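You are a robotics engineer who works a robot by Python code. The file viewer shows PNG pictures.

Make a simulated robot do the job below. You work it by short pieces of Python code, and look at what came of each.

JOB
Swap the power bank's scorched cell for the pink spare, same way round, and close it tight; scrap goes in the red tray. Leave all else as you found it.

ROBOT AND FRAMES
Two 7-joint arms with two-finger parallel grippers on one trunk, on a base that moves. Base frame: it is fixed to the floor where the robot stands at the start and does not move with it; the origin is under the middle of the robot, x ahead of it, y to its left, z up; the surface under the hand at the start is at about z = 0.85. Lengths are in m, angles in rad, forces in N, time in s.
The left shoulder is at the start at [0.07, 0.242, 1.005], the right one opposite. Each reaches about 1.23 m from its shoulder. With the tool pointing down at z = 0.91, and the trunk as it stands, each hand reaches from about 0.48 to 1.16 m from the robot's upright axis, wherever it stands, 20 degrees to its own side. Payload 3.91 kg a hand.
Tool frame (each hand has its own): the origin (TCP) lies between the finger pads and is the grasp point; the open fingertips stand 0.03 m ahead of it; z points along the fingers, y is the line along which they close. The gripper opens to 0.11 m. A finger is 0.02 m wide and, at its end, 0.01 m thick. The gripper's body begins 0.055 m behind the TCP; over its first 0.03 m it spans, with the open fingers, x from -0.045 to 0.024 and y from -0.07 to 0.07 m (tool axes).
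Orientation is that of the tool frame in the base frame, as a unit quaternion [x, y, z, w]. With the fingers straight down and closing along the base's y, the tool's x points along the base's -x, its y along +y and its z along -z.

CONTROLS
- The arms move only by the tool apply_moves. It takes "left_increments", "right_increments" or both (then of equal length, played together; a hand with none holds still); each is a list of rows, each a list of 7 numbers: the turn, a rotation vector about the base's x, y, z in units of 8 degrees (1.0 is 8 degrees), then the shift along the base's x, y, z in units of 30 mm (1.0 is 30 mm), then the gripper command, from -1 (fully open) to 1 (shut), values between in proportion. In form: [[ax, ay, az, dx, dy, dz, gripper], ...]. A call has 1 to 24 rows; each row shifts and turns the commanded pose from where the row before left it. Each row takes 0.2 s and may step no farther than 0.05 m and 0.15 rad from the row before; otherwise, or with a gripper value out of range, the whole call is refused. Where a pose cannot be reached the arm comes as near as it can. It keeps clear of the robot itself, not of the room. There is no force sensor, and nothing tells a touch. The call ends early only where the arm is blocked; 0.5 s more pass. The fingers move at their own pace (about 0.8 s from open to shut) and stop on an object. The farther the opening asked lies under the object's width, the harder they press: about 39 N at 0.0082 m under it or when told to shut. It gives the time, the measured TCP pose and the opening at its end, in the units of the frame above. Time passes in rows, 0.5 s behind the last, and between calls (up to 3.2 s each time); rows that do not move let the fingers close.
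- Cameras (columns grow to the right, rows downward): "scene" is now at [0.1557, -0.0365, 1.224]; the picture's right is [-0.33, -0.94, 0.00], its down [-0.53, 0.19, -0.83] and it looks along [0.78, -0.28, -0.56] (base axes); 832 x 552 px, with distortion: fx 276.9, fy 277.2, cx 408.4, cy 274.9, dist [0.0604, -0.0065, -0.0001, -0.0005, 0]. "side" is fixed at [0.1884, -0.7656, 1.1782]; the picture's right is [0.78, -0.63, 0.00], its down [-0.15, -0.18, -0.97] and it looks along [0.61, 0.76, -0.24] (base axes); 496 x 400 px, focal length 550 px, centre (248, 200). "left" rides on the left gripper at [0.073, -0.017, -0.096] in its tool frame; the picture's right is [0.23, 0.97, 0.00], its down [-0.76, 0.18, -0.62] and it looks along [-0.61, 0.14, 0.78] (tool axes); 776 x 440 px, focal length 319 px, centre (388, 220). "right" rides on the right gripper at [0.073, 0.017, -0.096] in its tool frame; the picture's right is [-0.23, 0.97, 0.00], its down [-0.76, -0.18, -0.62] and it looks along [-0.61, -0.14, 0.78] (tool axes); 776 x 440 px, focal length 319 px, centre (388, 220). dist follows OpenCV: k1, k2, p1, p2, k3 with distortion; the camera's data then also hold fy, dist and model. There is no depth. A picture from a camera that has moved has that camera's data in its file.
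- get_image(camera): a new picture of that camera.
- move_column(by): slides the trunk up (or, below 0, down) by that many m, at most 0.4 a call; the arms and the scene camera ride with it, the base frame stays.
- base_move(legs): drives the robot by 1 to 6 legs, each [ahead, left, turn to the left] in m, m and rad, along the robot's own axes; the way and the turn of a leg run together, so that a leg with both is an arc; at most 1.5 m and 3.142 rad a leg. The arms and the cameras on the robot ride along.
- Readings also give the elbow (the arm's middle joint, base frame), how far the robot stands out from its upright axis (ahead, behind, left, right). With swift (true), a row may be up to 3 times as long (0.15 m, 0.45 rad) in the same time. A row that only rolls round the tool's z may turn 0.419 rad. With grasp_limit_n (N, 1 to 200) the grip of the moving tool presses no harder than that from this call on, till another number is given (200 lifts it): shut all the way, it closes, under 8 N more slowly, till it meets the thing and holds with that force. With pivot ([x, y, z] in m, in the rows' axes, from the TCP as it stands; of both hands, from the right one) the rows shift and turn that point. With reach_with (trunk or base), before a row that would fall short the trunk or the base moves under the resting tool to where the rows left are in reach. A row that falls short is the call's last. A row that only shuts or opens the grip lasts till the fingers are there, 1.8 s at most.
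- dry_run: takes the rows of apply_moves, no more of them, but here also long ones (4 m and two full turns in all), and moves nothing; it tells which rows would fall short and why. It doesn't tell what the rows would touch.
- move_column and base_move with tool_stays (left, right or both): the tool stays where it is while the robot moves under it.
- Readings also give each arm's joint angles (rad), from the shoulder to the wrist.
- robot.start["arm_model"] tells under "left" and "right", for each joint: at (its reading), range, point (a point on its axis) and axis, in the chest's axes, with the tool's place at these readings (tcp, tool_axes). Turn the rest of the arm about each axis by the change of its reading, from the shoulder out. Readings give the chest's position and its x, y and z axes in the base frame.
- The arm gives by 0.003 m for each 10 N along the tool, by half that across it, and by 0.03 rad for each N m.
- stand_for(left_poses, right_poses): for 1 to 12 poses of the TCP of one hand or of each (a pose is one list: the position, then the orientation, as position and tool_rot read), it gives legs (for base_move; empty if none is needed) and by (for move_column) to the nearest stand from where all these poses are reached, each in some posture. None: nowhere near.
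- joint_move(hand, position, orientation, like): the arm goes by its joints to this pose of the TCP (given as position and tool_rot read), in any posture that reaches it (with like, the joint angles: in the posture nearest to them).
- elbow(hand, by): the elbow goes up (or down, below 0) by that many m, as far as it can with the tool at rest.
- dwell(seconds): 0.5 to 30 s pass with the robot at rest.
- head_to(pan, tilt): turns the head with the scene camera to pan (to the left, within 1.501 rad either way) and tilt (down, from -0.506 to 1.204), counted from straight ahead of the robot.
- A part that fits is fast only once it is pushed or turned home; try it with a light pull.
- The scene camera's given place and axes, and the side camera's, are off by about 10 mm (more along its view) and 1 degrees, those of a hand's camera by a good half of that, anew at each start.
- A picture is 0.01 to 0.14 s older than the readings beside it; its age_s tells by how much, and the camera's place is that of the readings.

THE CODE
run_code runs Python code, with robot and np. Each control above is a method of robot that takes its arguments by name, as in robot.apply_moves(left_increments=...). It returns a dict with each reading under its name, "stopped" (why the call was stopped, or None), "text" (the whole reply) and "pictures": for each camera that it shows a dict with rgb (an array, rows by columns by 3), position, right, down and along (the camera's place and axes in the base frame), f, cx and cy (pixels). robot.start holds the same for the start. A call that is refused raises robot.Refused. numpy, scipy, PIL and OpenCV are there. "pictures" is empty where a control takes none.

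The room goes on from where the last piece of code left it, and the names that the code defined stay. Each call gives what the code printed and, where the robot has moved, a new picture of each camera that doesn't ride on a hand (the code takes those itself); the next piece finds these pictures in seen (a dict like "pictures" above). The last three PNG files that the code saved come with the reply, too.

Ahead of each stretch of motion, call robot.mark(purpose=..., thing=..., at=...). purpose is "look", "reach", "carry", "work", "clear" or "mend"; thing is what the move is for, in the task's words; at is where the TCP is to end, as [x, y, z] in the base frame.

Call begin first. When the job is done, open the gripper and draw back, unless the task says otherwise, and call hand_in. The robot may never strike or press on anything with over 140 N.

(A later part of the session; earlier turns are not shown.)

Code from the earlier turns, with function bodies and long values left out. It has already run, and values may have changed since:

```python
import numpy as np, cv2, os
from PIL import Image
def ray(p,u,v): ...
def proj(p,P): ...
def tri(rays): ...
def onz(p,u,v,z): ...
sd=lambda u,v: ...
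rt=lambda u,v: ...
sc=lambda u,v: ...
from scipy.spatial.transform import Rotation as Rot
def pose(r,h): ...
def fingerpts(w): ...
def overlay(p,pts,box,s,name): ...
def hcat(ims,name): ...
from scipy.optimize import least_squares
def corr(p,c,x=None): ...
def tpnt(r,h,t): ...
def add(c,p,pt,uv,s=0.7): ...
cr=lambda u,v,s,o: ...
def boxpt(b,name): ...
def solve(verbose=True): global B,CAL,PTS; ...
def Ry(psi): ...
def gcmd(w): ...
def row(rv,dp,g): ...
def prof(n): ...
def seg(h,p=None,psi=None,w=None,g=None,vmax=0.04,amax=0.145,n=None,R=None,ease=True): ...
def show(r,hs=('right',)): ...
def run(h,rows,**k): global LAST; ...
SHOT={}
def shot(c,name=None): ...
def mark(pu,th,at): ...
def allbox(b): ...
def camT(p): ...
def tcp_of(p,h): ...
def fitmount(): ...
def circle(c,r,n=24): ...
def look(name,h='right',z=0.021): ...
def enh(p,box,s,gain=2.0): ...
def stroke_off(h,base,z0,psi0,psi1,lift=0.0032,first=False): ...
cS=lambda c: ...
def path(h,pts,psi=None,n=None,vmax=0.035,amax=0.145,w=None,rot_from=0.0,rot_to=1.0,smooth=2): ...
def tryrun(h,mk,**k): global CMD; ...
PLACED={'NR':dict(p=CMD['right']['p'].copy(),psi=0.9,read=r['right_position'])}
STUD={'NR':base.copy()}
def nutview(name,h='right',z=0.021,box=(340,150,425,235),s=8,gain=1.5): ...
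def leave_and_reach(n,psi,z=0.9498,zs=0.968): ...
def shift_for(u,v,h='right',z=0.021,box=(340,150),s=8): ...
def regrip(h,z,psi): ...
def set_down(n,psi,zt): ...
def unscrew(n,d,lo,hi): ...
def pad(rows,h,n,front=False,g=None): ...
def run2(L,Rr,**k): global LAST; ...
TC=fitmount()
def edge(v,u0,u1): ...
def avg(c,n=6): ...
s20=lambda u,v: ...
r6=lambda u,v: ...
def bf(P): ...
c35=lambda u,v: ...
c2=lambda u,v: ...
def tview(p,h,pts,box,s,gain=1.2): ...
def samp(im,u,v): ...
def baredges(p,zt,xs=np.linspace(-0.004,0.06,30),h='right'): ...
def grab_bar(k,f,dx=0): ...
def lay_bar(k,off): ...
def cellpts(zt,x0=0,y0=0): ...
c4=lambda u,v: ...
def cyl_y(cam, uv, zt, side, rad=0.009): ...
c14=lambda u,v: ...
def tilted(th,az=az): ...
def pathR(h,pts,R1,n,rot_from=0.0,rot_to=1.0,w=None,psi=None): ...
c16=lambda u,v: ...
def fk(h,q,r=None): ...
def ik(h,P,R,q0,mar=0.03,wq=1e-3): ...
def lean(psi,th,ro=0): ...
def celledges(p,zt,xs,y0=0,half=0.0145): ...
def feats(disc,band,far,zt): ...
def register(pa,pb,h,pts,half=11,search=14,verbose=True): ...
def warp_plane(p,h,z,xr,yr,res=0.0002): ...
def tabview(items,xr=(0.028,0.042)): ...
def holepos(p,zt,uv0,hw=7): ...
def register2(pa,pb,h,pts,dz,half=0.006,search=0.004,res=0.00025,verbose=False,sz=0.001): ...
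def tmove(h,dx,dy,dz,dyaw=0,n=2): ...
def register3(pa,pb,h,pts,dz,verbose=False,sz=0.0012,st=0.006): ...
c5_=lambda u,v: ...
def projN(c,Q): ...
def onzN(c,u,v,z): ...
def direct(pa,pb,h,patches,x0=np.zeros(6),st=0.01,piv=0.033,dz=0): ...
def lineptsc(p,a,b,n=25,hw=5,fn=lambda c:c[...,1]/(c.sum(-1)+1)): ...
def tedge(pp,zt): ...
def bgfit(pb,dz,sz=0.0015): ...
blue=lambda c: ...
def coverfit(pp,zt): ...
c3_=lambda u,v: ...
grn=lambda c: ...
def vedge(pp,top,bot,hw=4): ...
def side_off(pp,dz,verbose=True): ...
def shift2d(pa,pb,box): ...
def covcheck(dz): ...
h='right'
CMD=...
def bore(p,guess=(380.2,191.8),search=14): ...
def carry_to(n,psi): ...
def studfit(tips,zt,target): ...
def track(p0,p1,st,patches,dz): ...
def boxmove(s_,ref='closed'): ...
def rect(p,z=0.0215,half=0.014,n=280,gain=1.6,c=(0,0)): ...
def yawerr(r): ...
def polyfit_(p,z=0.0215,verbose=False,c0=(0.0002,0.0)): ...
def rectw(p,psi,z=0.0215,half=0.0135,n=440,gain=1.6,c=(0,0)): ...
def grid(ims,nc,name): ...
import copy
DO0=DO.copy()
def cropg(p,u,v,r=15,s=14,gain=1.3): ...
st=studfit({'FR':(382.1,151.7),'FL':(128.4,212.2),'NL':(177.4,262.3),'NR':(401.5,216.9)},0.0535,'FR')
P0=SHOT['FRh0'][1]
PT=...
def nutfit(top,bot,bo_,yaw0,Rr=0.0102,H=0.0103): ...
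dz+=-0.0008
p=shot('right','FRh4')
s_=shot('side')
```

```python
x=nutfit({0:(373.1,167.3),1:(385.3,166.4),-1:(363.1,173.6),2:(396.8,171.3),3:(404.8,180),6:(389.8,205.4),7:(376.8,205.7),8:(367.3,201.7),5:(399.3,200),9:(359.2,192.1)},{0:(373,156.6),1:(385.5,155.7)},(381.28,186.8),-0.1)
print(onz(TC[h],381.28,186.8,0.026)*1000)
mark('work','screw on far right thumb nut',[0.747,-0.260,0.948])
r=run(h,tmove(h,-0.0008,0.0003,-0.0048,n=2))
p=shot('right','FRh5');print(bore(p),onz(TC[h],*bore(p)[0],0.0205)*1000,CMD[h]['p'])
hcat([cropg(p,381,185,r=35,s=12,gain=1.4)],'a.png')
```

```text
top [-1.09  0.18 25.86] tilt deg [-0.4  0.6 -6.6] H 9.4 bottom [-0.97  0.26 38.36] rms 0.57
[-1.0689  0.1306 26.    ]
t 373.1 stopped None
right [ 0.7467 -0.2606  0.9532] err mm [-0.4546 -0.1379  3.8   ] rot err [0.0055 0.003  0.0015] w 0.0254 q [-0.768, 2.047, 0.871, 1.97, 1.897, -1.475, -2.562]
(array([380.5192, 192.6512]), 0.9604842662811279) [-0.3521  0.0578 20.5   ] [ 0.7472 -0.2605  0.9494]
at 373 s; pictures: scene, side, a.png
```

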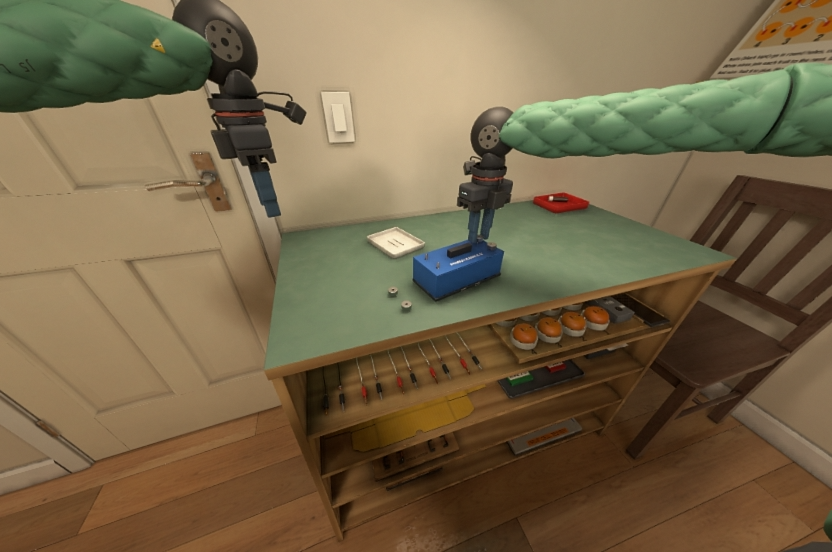

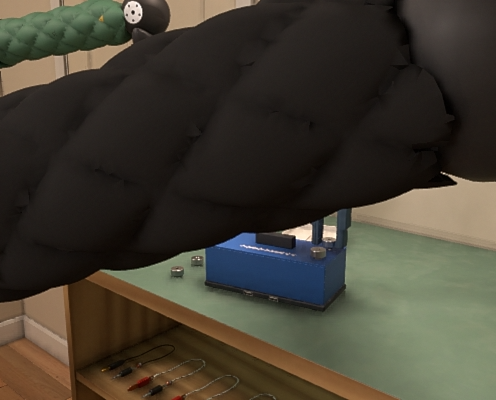

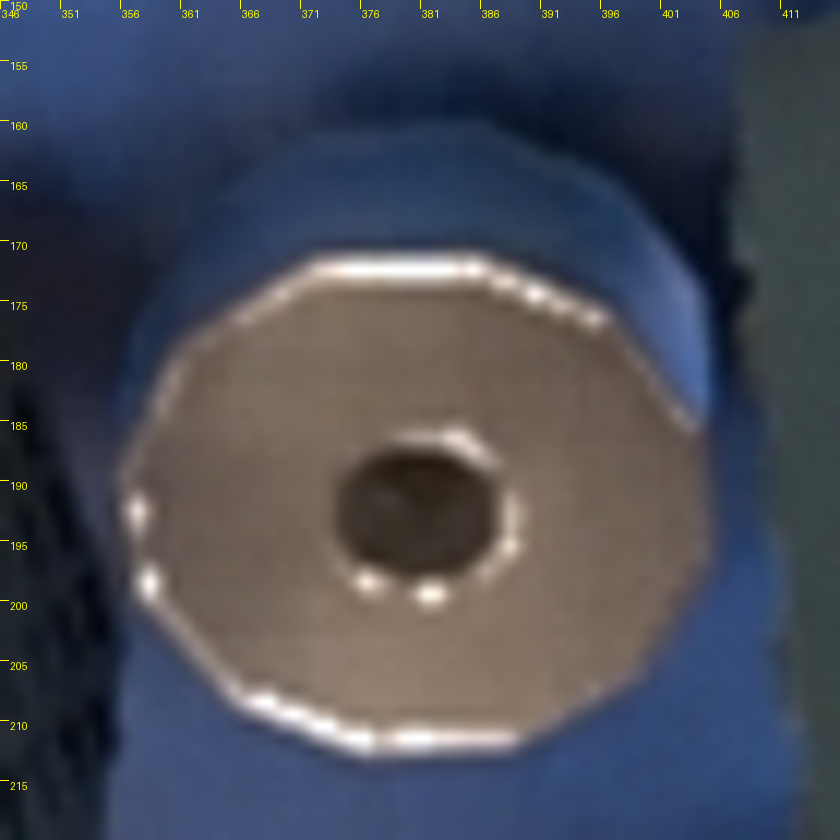

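```python
xy=CMD[h]['p'][:2].copy()
r=run(h,seg(h,w=0.008,n=1)+seg(h,[*xy,0.9480],n=1)+seg(h,[*xy,0.9472],psi=-2.0,amax=0.41),grasp_limit_n=25)
p=shot('right','FRs0');s_=shot('side');print(boxmove(s_))
hcat([cropg(p,381,185,r=35,s=12,gain=1.6),enh(s_,(312,222,344,256),24,1.5)],'a.png')
```

```text
t 377.4 stopped None
right [ 0.745  -0.2608  0.9516] err mm [-2.1546 -0.3379  4.4   ] rot err [0.0018 0.0083 0.0017] w 0.0187 q [-0.41, 2.398, 0.267, 1.969, 2.224, -1.086, 2.719]
(array([0.28, 0.04]), array([0.25, 0.5 ]), array([-0.18, -0.47]))
at 377 s; pictures: scene, side, a.png
```

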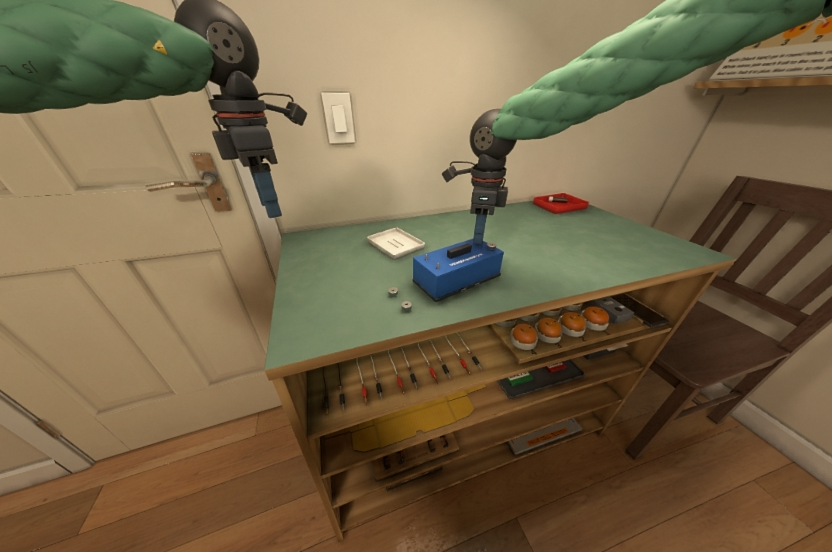

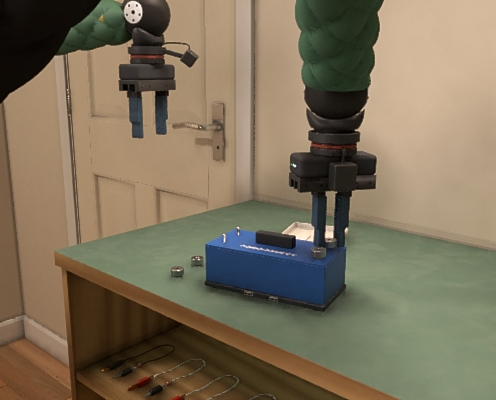

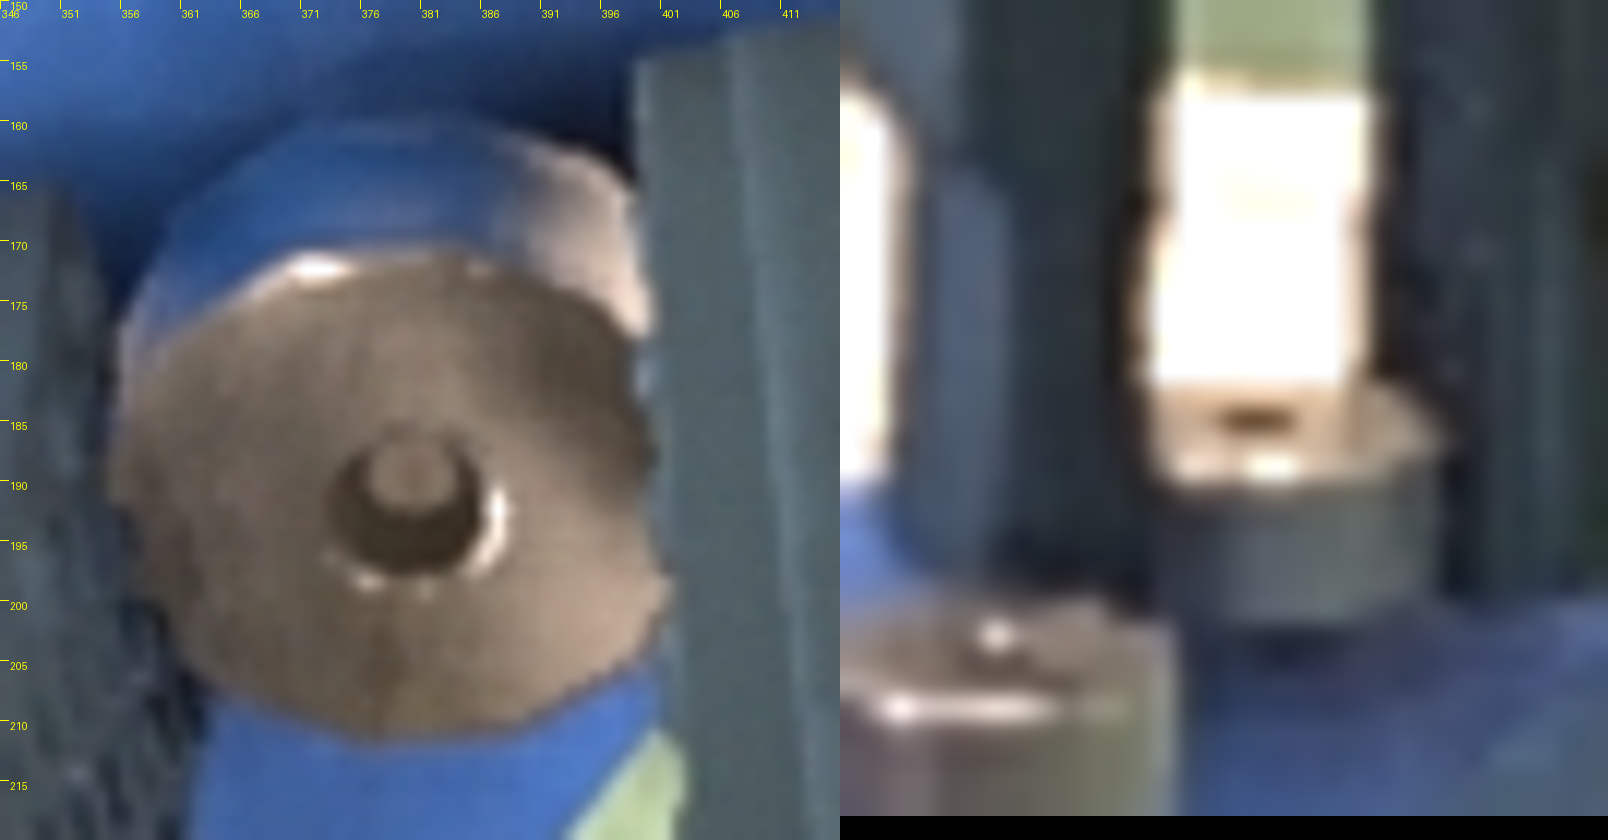

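```python
xy=xy+[-0.0006,0.0];ims=[]
for k,z in enumerate([0.9485,0.9479]):
    r=run(h,seg(h,p=[*xy,z],w=0.029,n=2)+seg(h,psi=3.55,amax=0.41)+seg(h,w=0.008,n=1))
    p=shot('right',f'FRg{k+1}');ims.append(rect(p,n=400))
    r=run(h,seg(h,[*xy,z-0.0006],psi=-2.05,amax=0.41))
    p=shot('right',f'FRs{k+1}');s_=shot('side');ims.append(rect(p,n=400))
    print(boxmove(s_))
hcat(ims,'a.png')
```

```text
t 382.4 stopped None
right [ 0.7445 -0.2612  0.9513] err mm [-2.0546 -0.7379  2.8   ] rot err [ 0.0035  0.0028 -0.0038] w 0.0186 q [-0.801, 2.033, 0.913, 1.976, 1.876, -1.492, -2.599]
t 385.8 stopped None
right [ 0.7458 -0.2619  0.9498] err mm [-0.7546 -1.4379  1.9   ] rot err [ 0.0027 -0.0007 -0.0022] w 0.0188 q [-0.407, 2.393, 0.265, 1.976, 2.21, -1.077, 2.784]
(array([0.28, 0.03]), array([0.23, 0.47]), array([-0.17, -0.47]))
t 390.9 stopped None
right [ 0.7454 -0.2604  0.952 ] err mm [-1.1546  0.0621  4.1   ] rot err [-0.0004  0.002  -0.0015] w 0.019 q [-0.799, 2.037, 0.911, 1.974, 1.878, -1.492, -2.601]
t 394.4 stopped None
right [ 0.7445 -0.2608  0.9506] err mm [-2.0546 -0.3379  3.3   ] rot err [ 0.0034  0.0021 -0.0066] w 0.0187 q [-0.414, 2.375, 0.283, 1.974, 2.199, -1.094, 2.794]
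(array([0.04, 0.  ]), array([-0.07,  0.38]), array([-0.17, -0.47]))
at 394 s; pictures: scene, side, a.png
```

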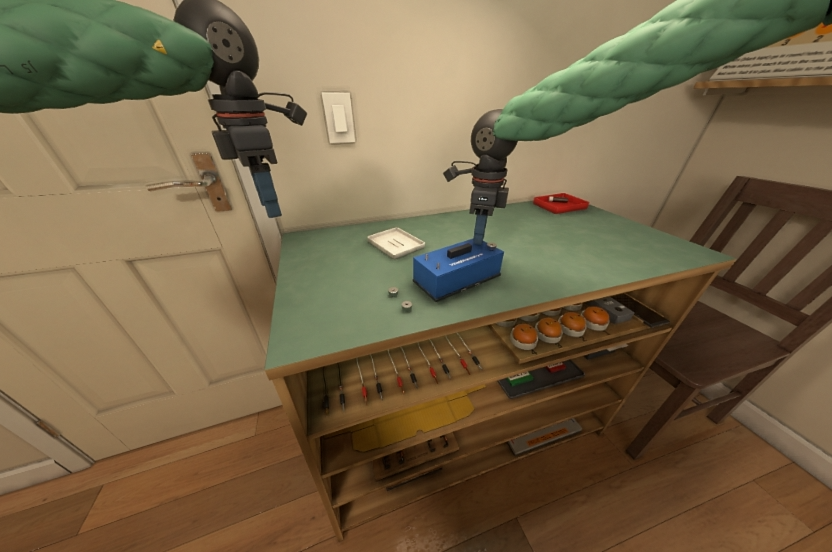

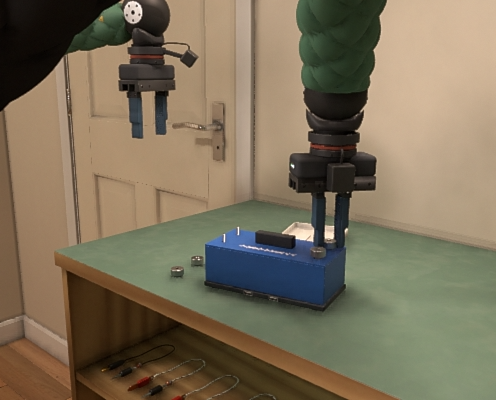

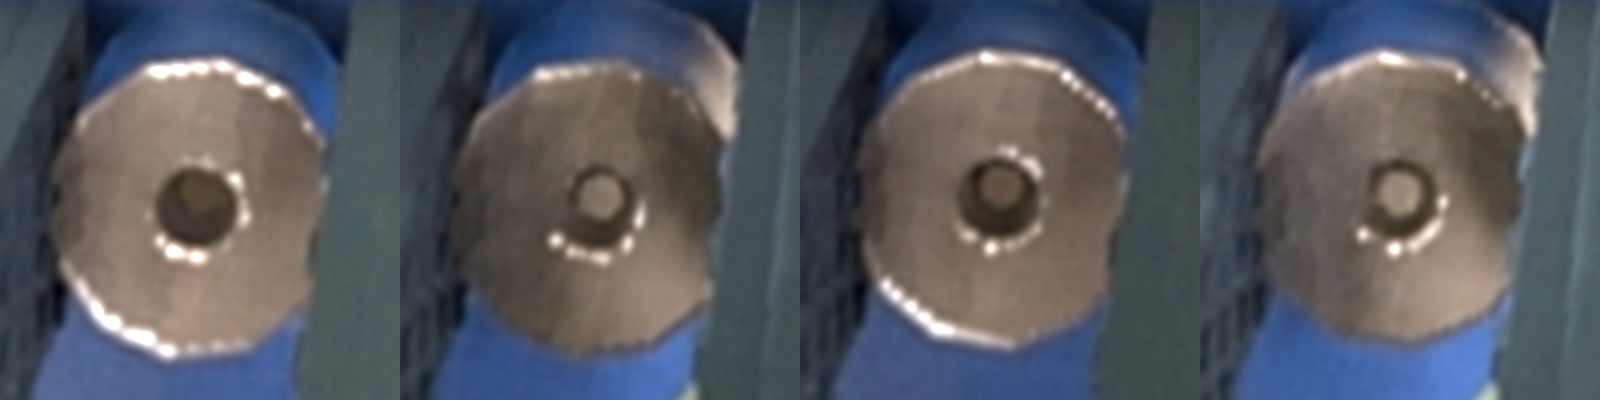

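```python
def bm(s_,s0): return np.round(shift2d(s0,s_,(198,262,245,296)),2),np.round(shift2d(s0,s_,(305,280,352,315)),2)
def finish(n,z,psi0,fast,chunks,xy):
    r=run(h,seg(h,p=[*xy,z],w=0.029,n=2)+seg(h,psi=psi0,amax=0.41)+seg(h,g=1.0,n=1),grasp_limit_n=200)
    s0=shot('side',n+'fs')
    r=run(h,seg(h,[*xy,z-0.0003],psi=psi0-fast,amax=0.41))
    return tighten(n,chunks,s0)
def tighten(n,chunks,s0,step=0.39):
    ims=[rectw(shot('right'),CMD[h]['psi'],n=400,gain=1.7)];print(bm(shot('side'),s0))
    for k in range(chunks):
        r=run(h,seg(h,psi=CMD[h]['psi']-step,n=3,ease=False))
        p=shot('right',f'{n}f{k}');ims.append(rectw(p,CMD[h]['psi'],n=400,gain=1.7));b=bm(shot('side'),s0);print(round(CMD[h]['psi'],2),b,round(yawerr(r),4))
        if max(np.abs(b[0]).max(),np.abs(b[1]).max())>1.2: print('box moved');break
    grid(ims,4,'a.png')
finish('FR',0.9475,3.55,2.3,7,xy)
```

```text
t 398.9 stopped None
right [ 0.7453 -0.2594  0.9517] err mm [-1.2546  1.0621  4.2   ] rot err [ 0.0027  0.0067 -0.0077] w 0.0186 q [-0.82, 2.03, 0.932, 1.972, 1.876, -1.499, -2.595]
t 400.7 stopped None
right [ 0.745  -0.2594  0.9514] err mm [-1.5546  1.0621  4.2   ] rot err [ 0.0007 -0.0044 -0.0046] w 0.0187 q [-0.667, 2.093, 0.731, 1.976, 1.93, -1.401, -0.328]
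(array([-0.17,  0.41]), array([ 0.08, -0.33]))
t 401.6 stopped None
right [ 0.745  -0.2593  0.9513] err mm [-1.5546  1.1621  4.1   ] rot err [-0.001  -0.0027 -0.0016] w 0.0187 q [-0.632, 2.114, 0.681, 1.977, 1.95, -1.375, 0.051]
0.86 (array([-0.17,  0.45]), array([ 0.02, -0.28])) -0.0016
t 402.6 stopped None
right [ 0.7449 -0.2593  0.9513] err mm [-1.6546  1.1621  4.1   ] rot err [ 0.0005 -0.0019  0.0044] w 0.0187 q [-0.609, 2.128, 0.644, 1.977, 1.963, -1.354, 0.426]
0.47 (array([-0.15,  0.47]), array([ 0.01, -0.17])) 0.0044
t 403.7 stopped None
right [ 0.7452 -0.2594  0.9513] err mm [-1.3546  1.0621  4.1   ] rot err [0.0039 0.0022 0.01  ] w 0.0186 q [-0.585, 2.147, 0.606, 1.974, 1.988, -1.333, 0.794]
0.08 (array([-0.16,  0.51]), array([ 0.04, -0.1 ])) 0.01
t 404.6 stopped None
right [ 0.7462 -0.2607  0.9518] err mm [-0.3546 -0.2379  4.6   ] rot err [-0.0017  0.0023 -0.0032] w 0.0197 q [-0.55, 2.182, 0.548, 1.972, 2.014, -1.299, 1.18]
-0.31 (array([-0.16,  0.74]), array([-0.02, -0.17])) -0.0032
t 405.6 stopped None
right [ 0.7466 -0.2606  0.952 ] err mm [ 0.0454 -0.1379  4.8   ] rot err [-0.0026 -0.0012  0.0103] w 0.0188 q [-0.527, 2.204, 0.51, 1.974, 2.03, -1.272, 1.548]
-0.7 (array([-0.17,  0.5 ]), array([ 0.01, -0.3 ])) 0.0103
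t 406.6 stopped None
right [ 0.7466 -0.2608  0.9519] err mm [ 0.0454 -0.3379  4.7   ] rot err [ 0.0004  0.0045 -0.0011] w 0.0197 q [-0.494, 2.243, 0.449, 1.972, 2.072, -1.23, 1.92]
-1.09 (array([-0.12,  0.53]), array([ 0.11, -0.36])) -0.0011
t 407.5 stopped None
right [ 0.7464 -0.26    0.9516] err mm [-0.1546  0.4621  4.4   ] rot err [-0.0016  0.0042  0.0068] w 0.0186 q [-0.461, 2.29, 0.387, 1.974, 2.112, -1.182, 2.276]
-1.48 (array([-0.12,  0.57]), array([ 0.15, -0.51])) 0.0068
at 407 s; pictures: scene, side, a.png
```

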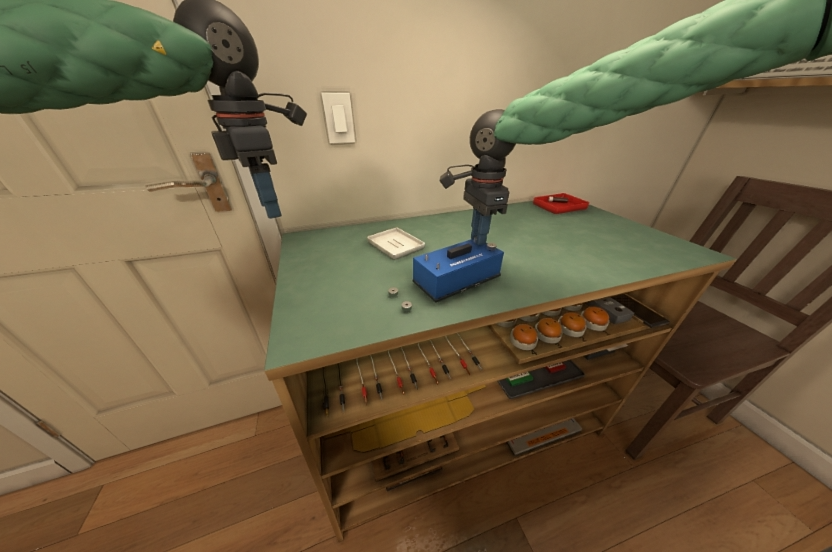

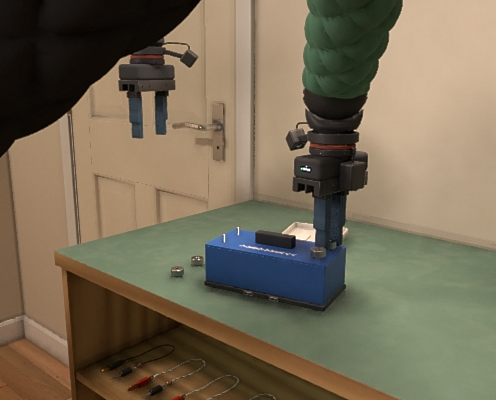

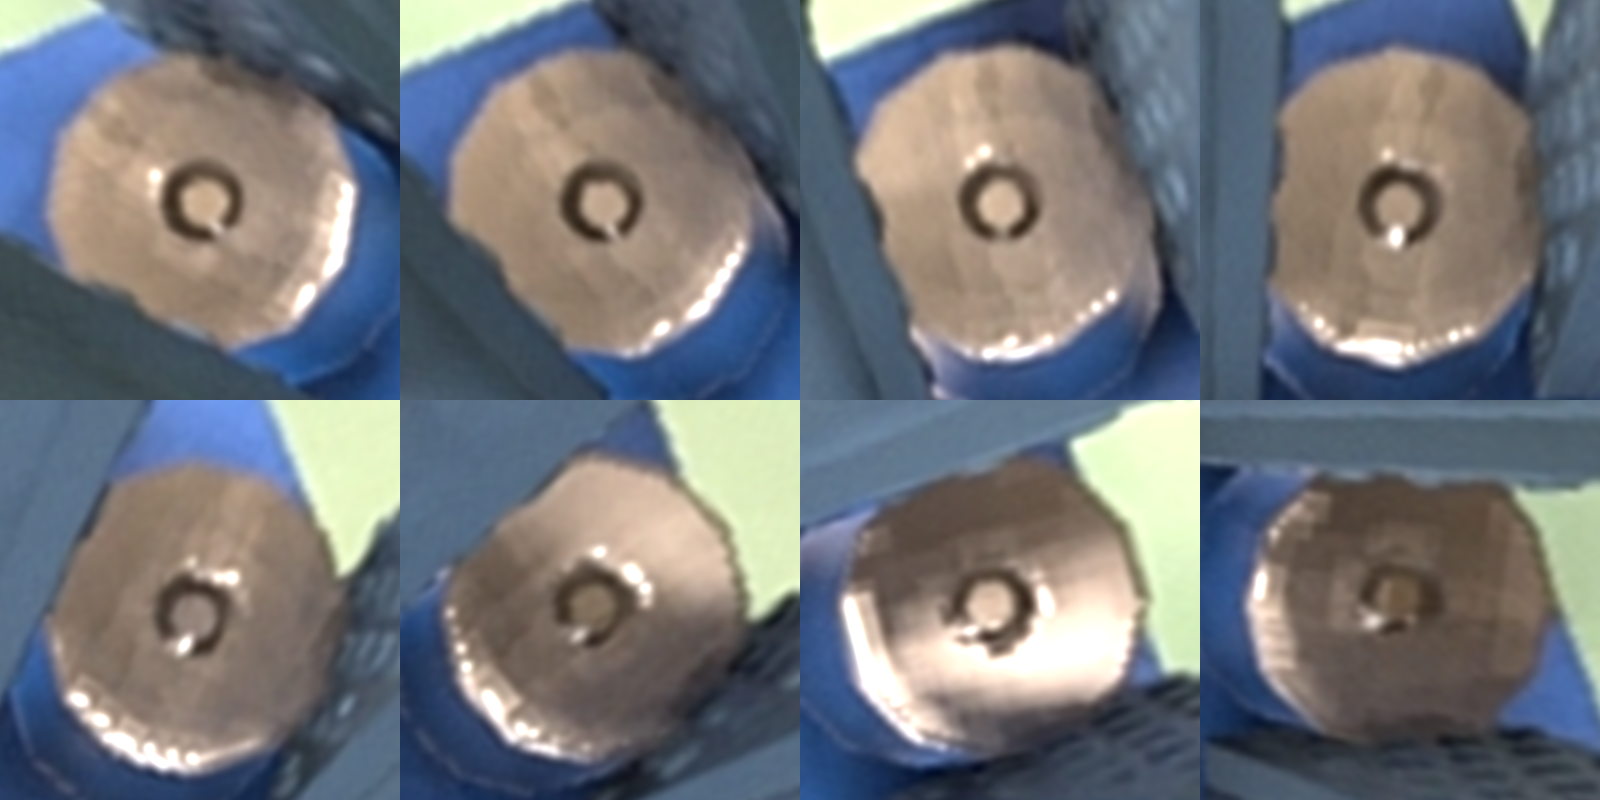

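```python
c=CMD[h]['p'].copy();T=PLACED['FL']['p']+DO0
mark('reach','far left thumb nut',[T[0],T[1],0.882])
rows=seg(h,w=0.030,n=1)+seg(h,c+[0,0,0.013],n=1)+path(h,[[c[0],c[1],0.985],[T[0],T[1],0.98],[T[0],T[1],0.897]],psi=1.076,vmax=0.03,w=0.032)
d=robot.dry_run(right_increments=rows)['text'];print(len(rows),d[:400])
assert d.startswith('every row')
r=run(h,rows)
p=shot('right','FLp0');Image.fromarray(p['rgb']).save('a.png')
cropg(p,381,172,r=35,s=12,gain=1.4).save('b.png')
```

```text
21 every row is in reach
t 412.5 stopped None
right [ 0.6613 -0.0452  0.901 ] err mm [-2.2845  1.7507  4.    ] rot err [ 0.0027 -0.0007 -0.001 ] w 0.0317 q [-0.857, 2.391, 0.906, 2.131, 1.936, -1.206, 0.271]
at 412 s; pictures: scene, side, a.png, b.png
```

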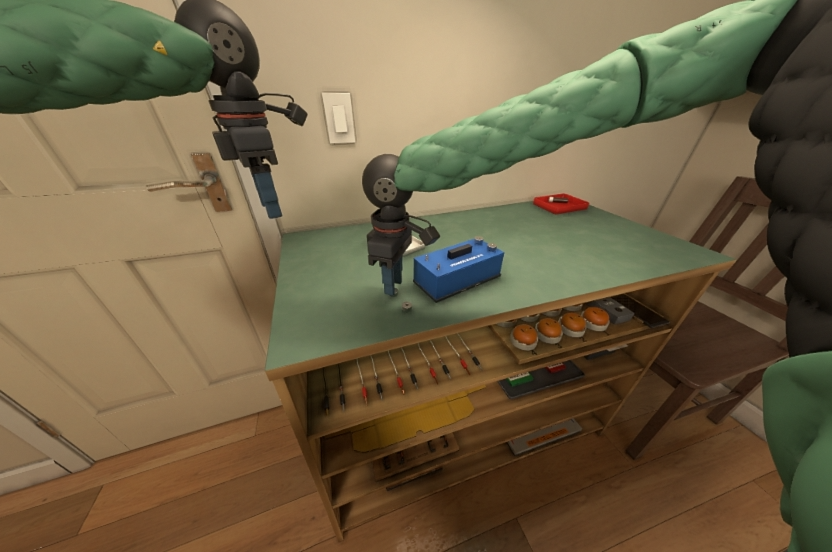

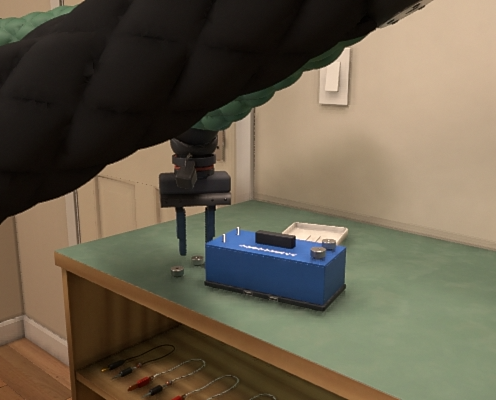

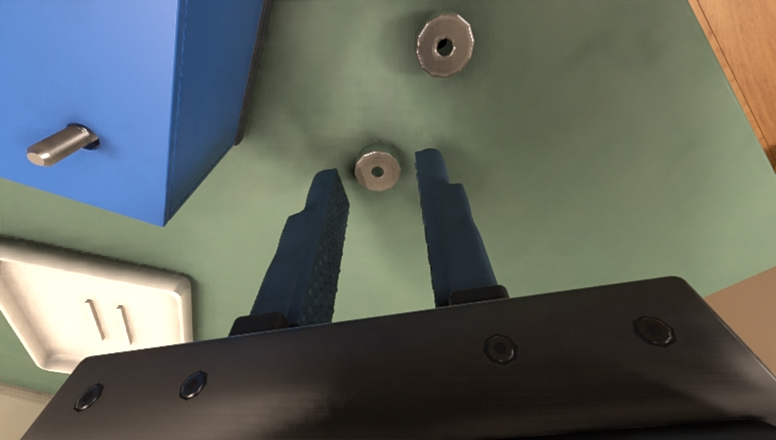

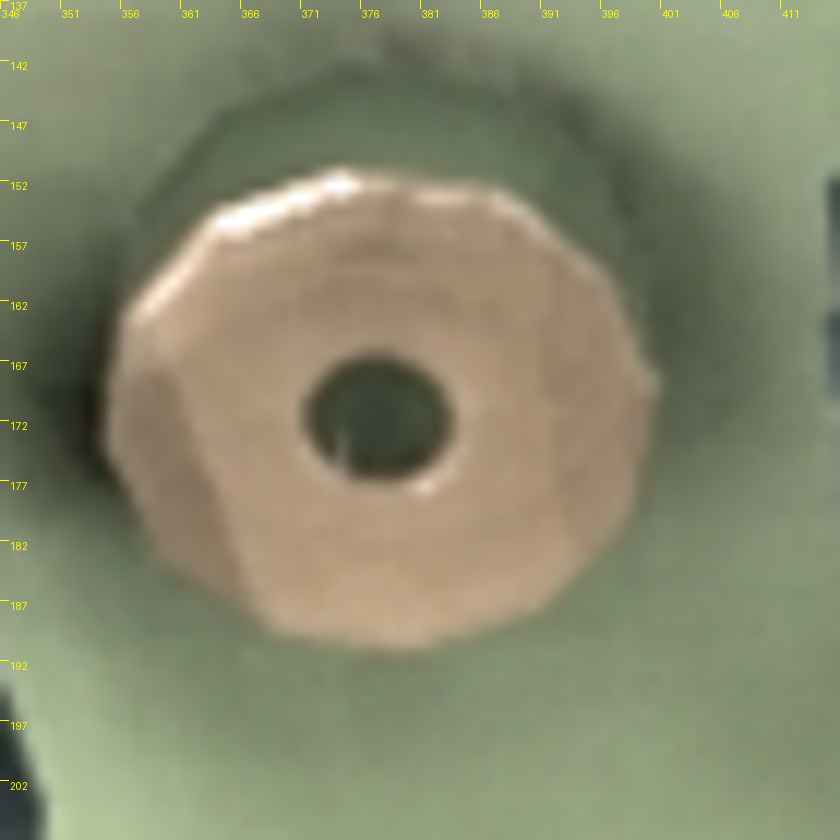

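```python
x=nutfit({0:(374.8,151.8),1:(388.1,153.4),2:(396.4,159.7),3:(400.6,168.7),4:(398.9,179.5),5:(391,187.4),6:(380.6,191),7:(368.3,189.5),8:(358.9,183.3),9:(354.8,173.3),10:(356.8,163.3),11:(364.3,154.9)},{0:(375,142.5),11:(364.8,146)},(377.6,171.9),0.1,Rr=0.0103)
for zt in(0.036,0.037,0.038):print(onz(TC[h],377.6,171.9,zt)*1000)
# second nut in the same picture
print(CMD[h]['p'][:2]+CMD[h]['R'].apply(onz(TC[h],445,46,0.037))[:2])
cropg(SHOT['FLp0'][1],445,45,r=38,s=11,gain=1.4).save('b.png')
```

```text
top [ 1.69 -0.88 34.25] tilt deg [1.4 2.  8. ] H 8.7 bottom [ 2.14 -1.18 46.73] rms 0.87
[ 0.7631 -1.2642 36.    ]
[ 0.2062 -1.4258 37.    ]
[-0.3507 -1.5875 38.    ]
[ 0.6127 -0.0697]
at 412 s; pictures: b.png
```

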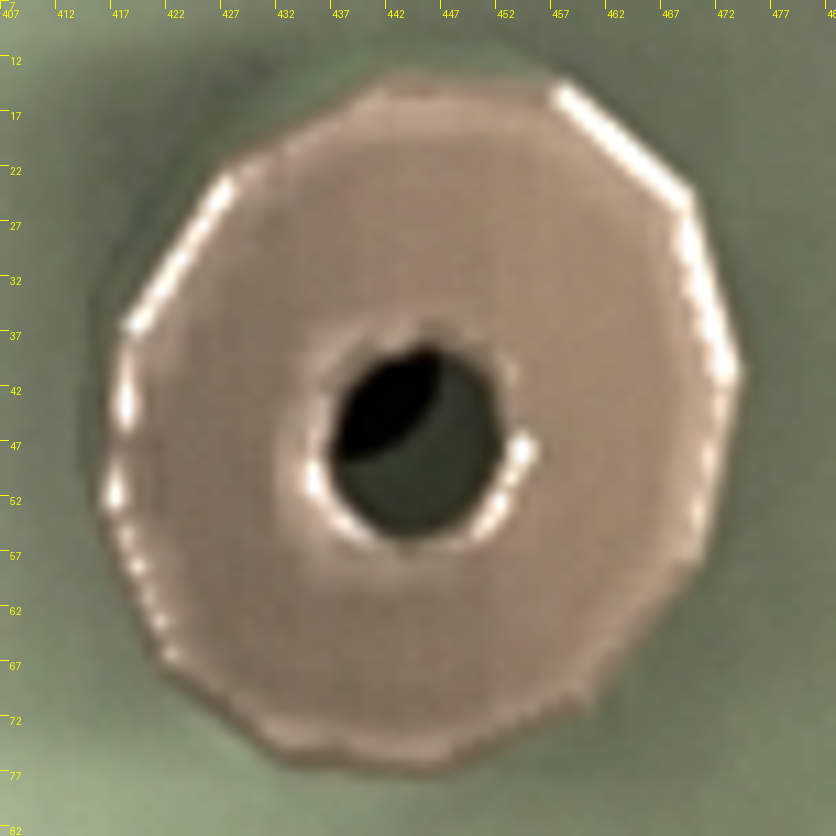

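```python
NLguess=CMD[h]['p'][:2]+CMD[h]['R'].apply(onz(TC[h],445,46,0.0365))[:2]
r=run(h,tmove(h,0.0004,-0.0012,-0.0163,dyaw=-0.183,n=3))
p=shot('right','FLp1');print(bore(p),onz(TC[h],*bore(p)[0],0.0205)*1000)
DO=np.array([-0.0012,0.0004,0])
sv=copy.deepcopy(CMD[h]);c=CMD[h]['p'].copy();T=np.array([*STUD['FL'],0.9795])+DO
rows=seg(h,c+[0,0,0.01],n=1)+path(h,[[c[0],c[1],0.988],T+[0,0,0.009],T],psi=3.85,vmax=0.028);CMD[h]=sv
d=robot.dry_run(right_increments=rows)['text'];print(len(rows),d[:400])
cropg(p,381,185,r=35,s=12,gain=1.4).save('b.png')
```

```text
t 413.3 stopped None
right [ 0.6655 -0.0469  0.8844] err mm [1.0494 0.9725 3.7   ] rot err [ 0.0056 -0.0009 -0.0036] w 0.0317 q [-0.888, 2.386, 0.911, 2.129, 1.909, -1.197, 0.096]
(array([381.9695, 188.9143]), 0.9611291289329529) [ 1.2925  1.0658 20.5   ]
20 every row is in reach
at 413 s; pictures: scene, side, b.png
```

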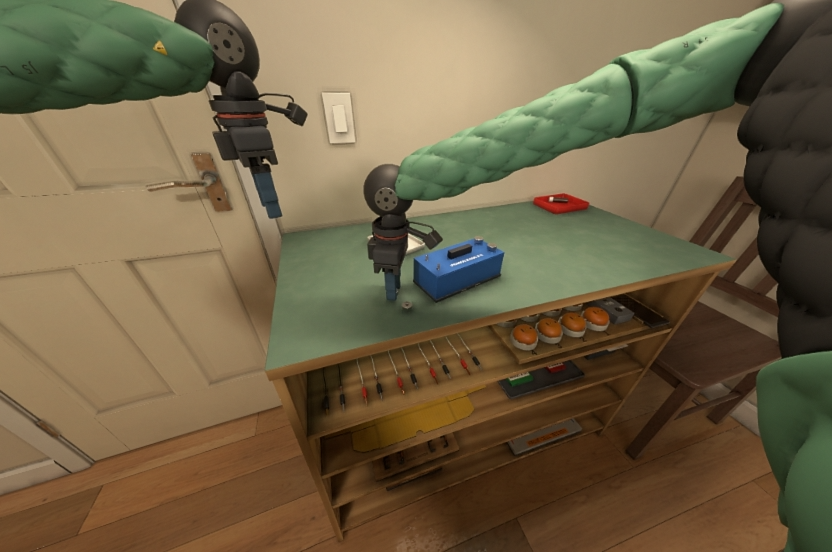

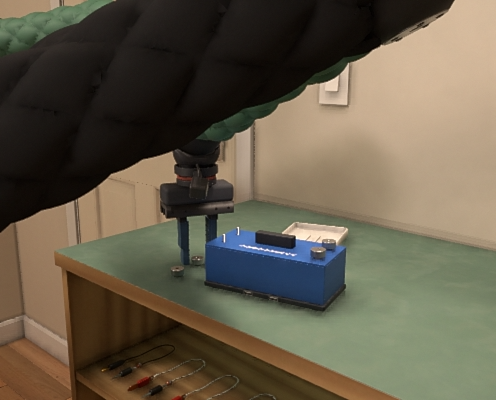

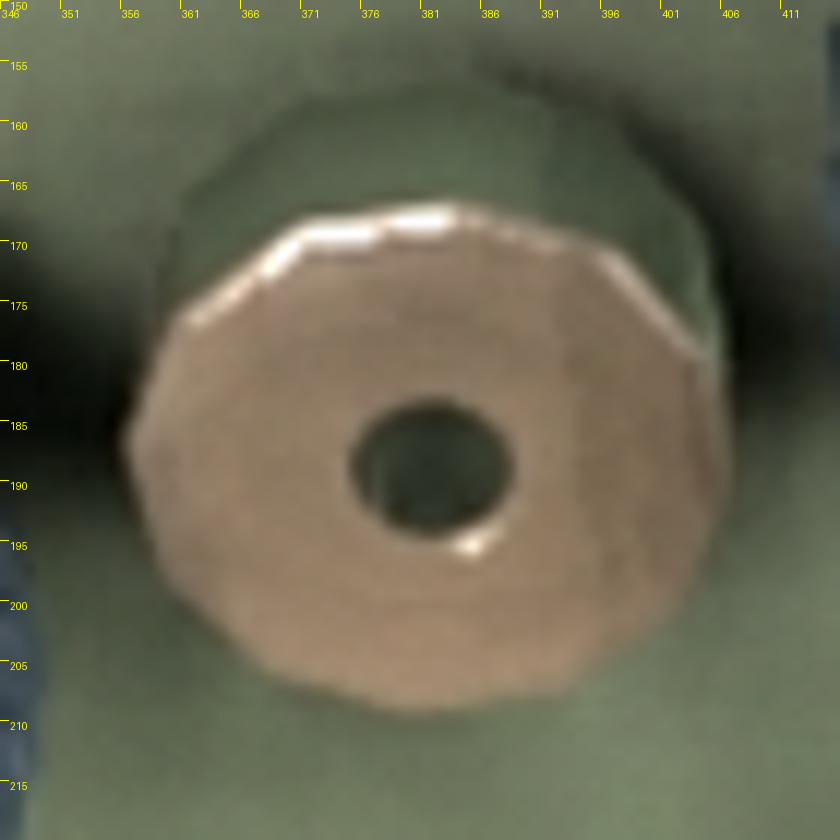

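```python
r=run(h,tmove(h,0.0008,0.0005,0,n=1)+seg(h,g=1.0,n=1),grasp_limit_n=25)
p=shot('right','FLp2');print(bore(p))
c=CMD[h]['p'].copy();T=np.array([*STUD['FL'],0.978])+DO
mark('carry','far left thumb nut onto its stud',[*T[:2],0.950])
r=run(h,seg(h,c+[0,0,0.01],n=1)+path(h,[[c[0],c[1],0.988],T+[0,0,0.009],T],psi=3.85,vmax=0.028))
p=shot('right','FLh0');Image.fromarray(p['rgb']).save('a.png');print(bore(p))
hcat([cropg(SHOT['FLp2'][1],381,185,r=35,s=12,gain=1.4),cropg(p,381,185,r=35,s=12,gain=1.4)],'b.png')
```

```text
t 414.8 stopped None
right [ 0.6644 -0.047   0.8854] err mm [0.6707 1.4806 4.7   ] rot err [ 0.0028 -0.0004 -0.0036] w 0.02 q [-0.887, 2.388, 0.908, 2.133, 1.908, -1.197, 0.098]
(array([380.7776, 191.182 ]), 0.951728343963623)
t 419.2 stopped None
right [ 0.6885 -0.1232  0.9818] err mm [-0.0381  1.4543  3.8   ] rot err [0.0012 0.0026 0.0002] w 0.02 q [-0.897, 2.194, 1.11, 2.07, 1.946, -1.487, -2.634]
(array([380.8489, 190.9432]), 0.8396899104118347)
at 419 s; pictures: scene, side, a.png, b.png
```

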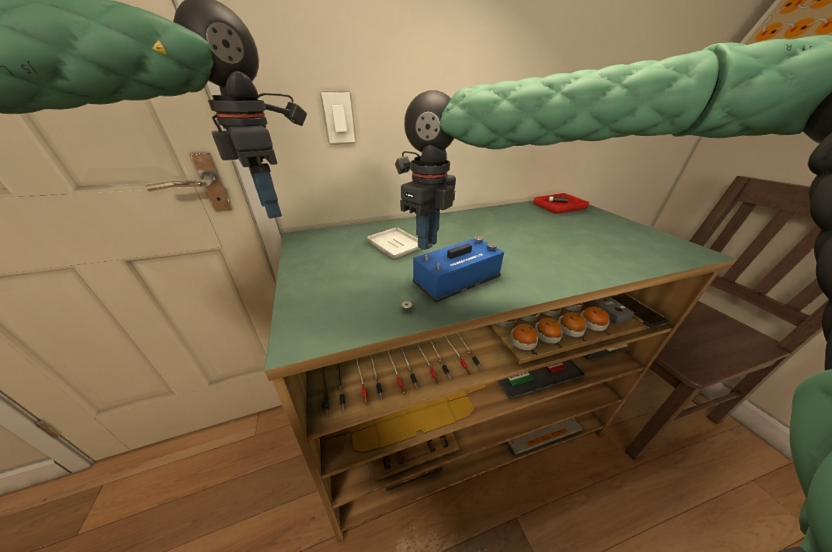

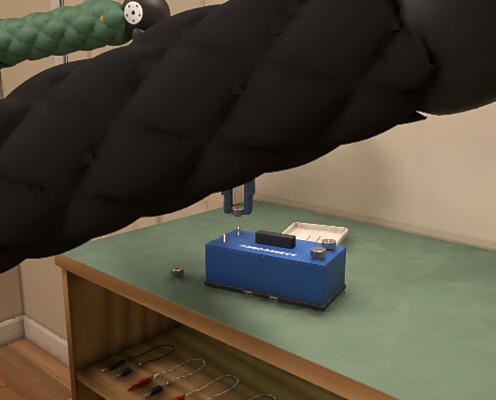

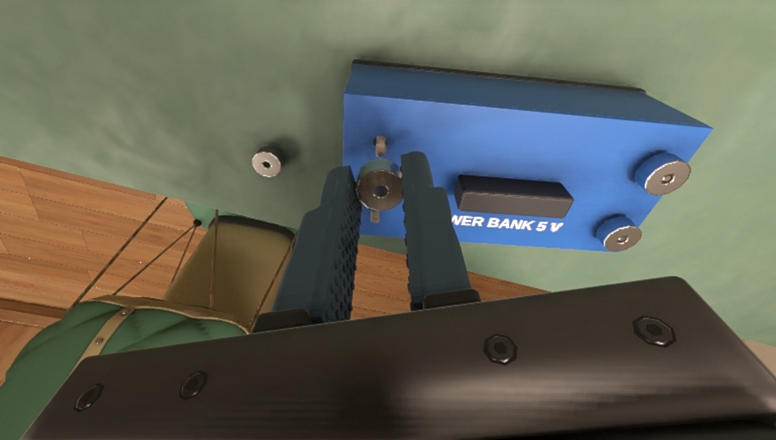

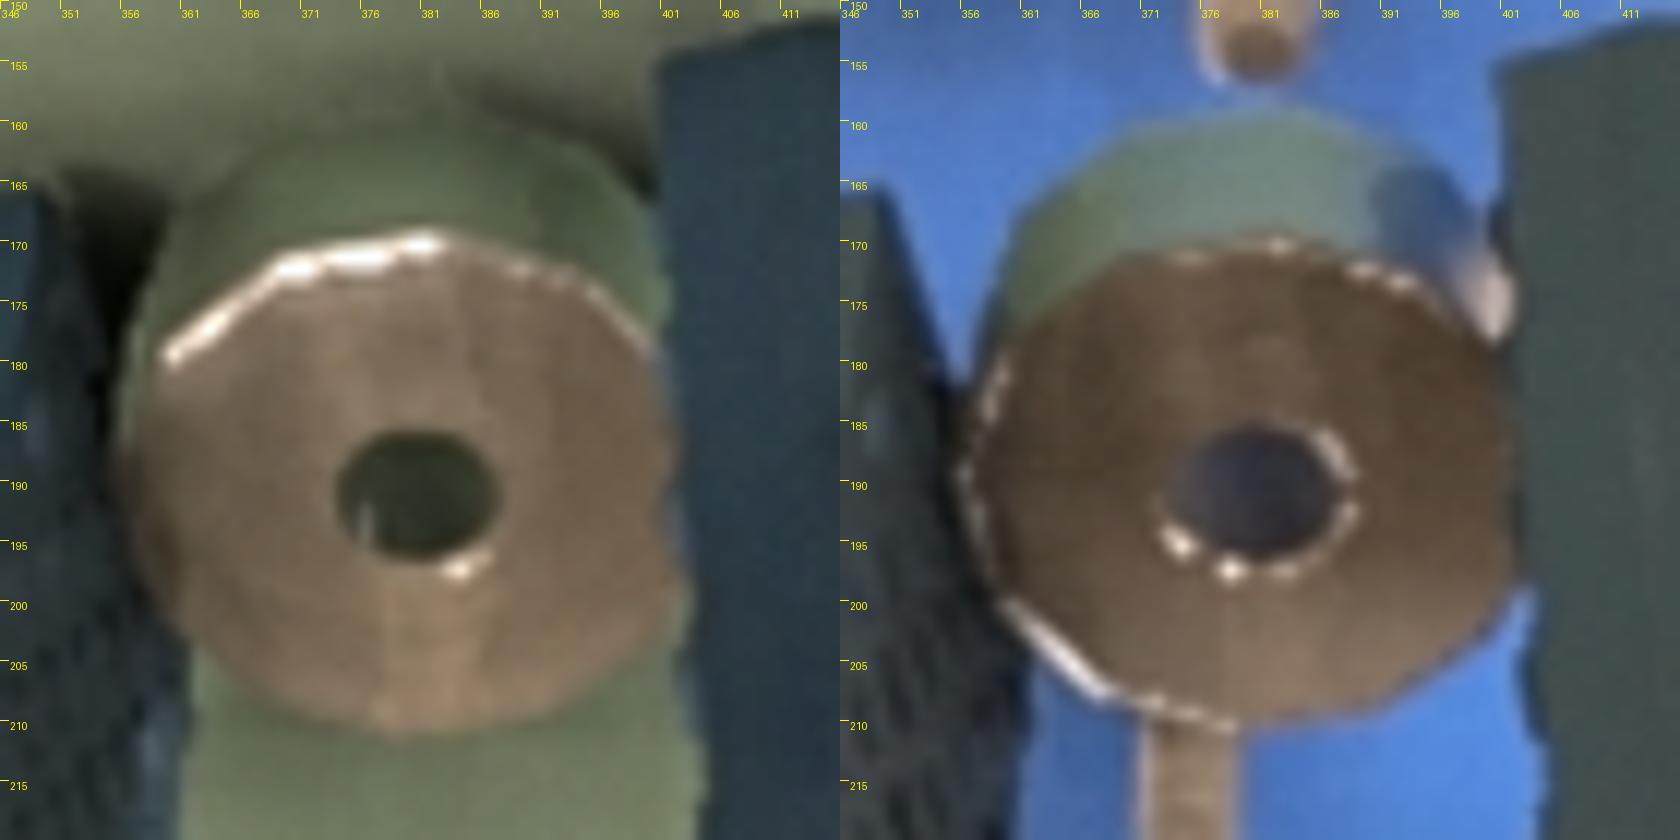

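```python
x=nutfit({0:(369.8,171.8),1:(382.3,170.3),2:(394.3,173.9),11:(360,179.2),10:(356.2,189.2),9:(360,200.3),8:(367.7,207.7),7:(378.7,210.6),6:(391.4,209),5:(400.6,202.5)},{0:(370.6,160.4),1:(383.3,158.8)},(380.85,190.95),-0.2)
hcat([cropg(p,381,146),cropg(p,375,215),cropg(p,667,179),cropg(p,622,237)],'a.png')
s_=shot('side','FLh0s')
hcat([enh(s_,(218,190,262,244),16,1.5),cropg(SHOT['n7'][1],381,185,r=35,s=12,gain=1.4)],'b.png')
```

```text
top [-1.31 -0.11 22.96] tilt deg [ -0.7  -0.8 -12.8] H 9.9 bottom [-1.48  0.05 35.45] rms 0.34
at 419 s; pictures: a.png, b.png
```

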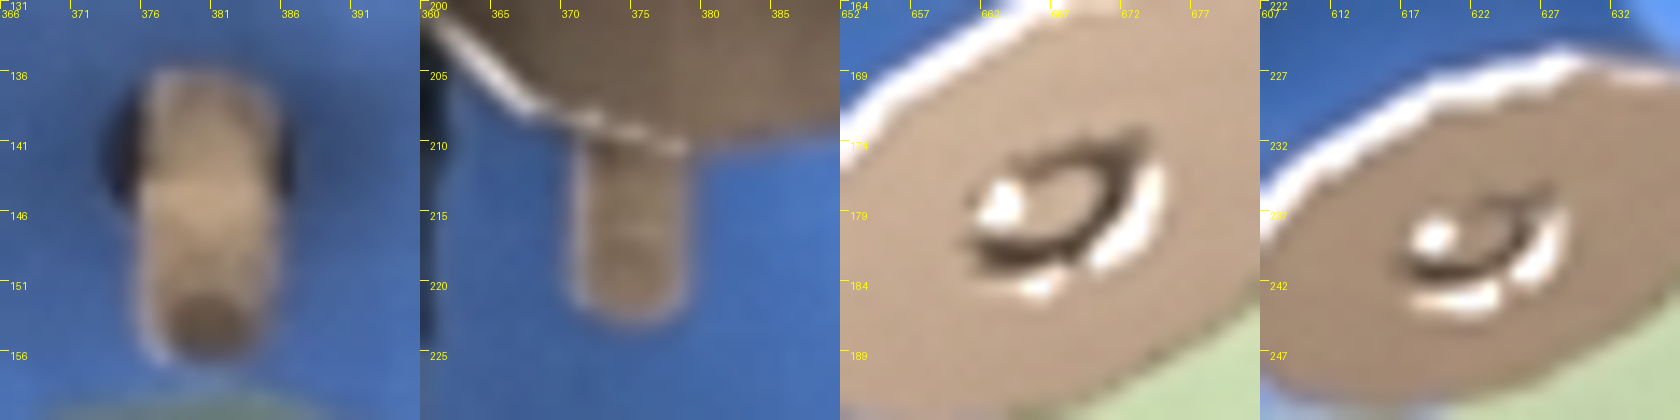

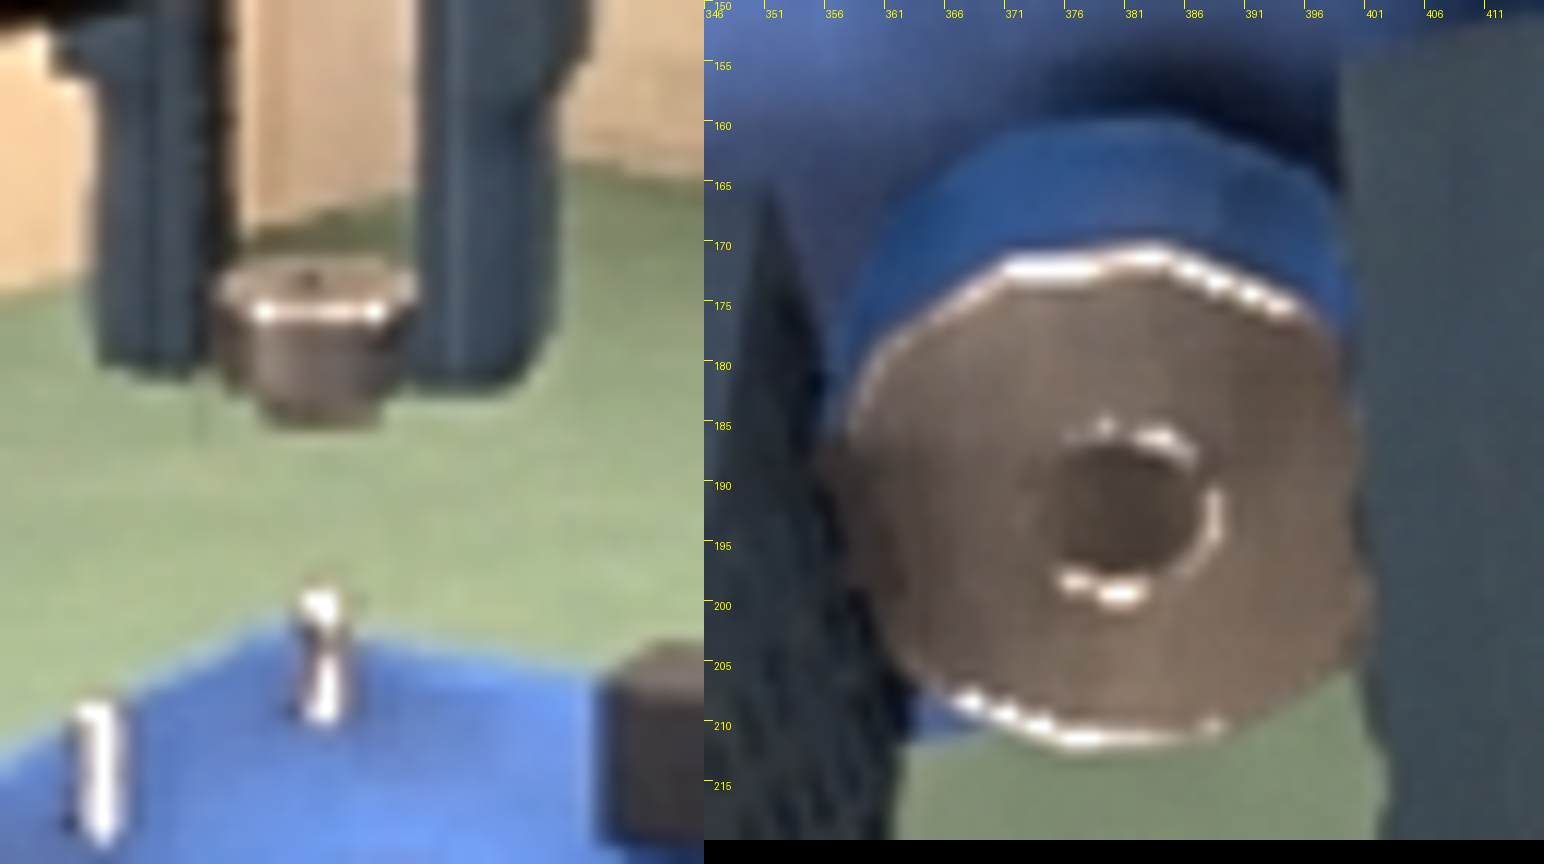

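```python
x7=nutfit({0:(371.1,172.5),1:(383.6,171.4),2:(396.1,175.8),11:(361.5,178.8),7:(377.3,211.5),6:(388.6,210.6),8:(367.8,208.3)},{0:(371.5,160.7),1:(384.5,159.8)},(380.31,192.47),-0.2)
st=studfit({'FL':(381.0,154.3),'NL':(375.2,220.2),'FR':(667.6,178.3),'NR':(623,238.5)},0.0528,'FL')
bo=onz(TC[h],*bore(p)[0],0.0222);print(st*1000,bo*1000,(st-bo)*1000)
```

```text
top [-2.13 -0.36 23.44] tilt deg [ 0.3 -1.3 -8.7] H 10.3 bottom [-2.42 -0.43 35.94] rms 0.49
stud [0.69 0.03 0.07] [ 0.0089 -0.0048  0.0009] [-0.  -0.7  0.3  1.  -0.1 -0.4 -0.4 -0.1]
[ 0.6912  0.03   52.8676] [-0.6519  0.0994 22.2   ] [ 1.3431 -0.0694 30.6676]
at 419 s; pictures: none, as the robot has not moved
```

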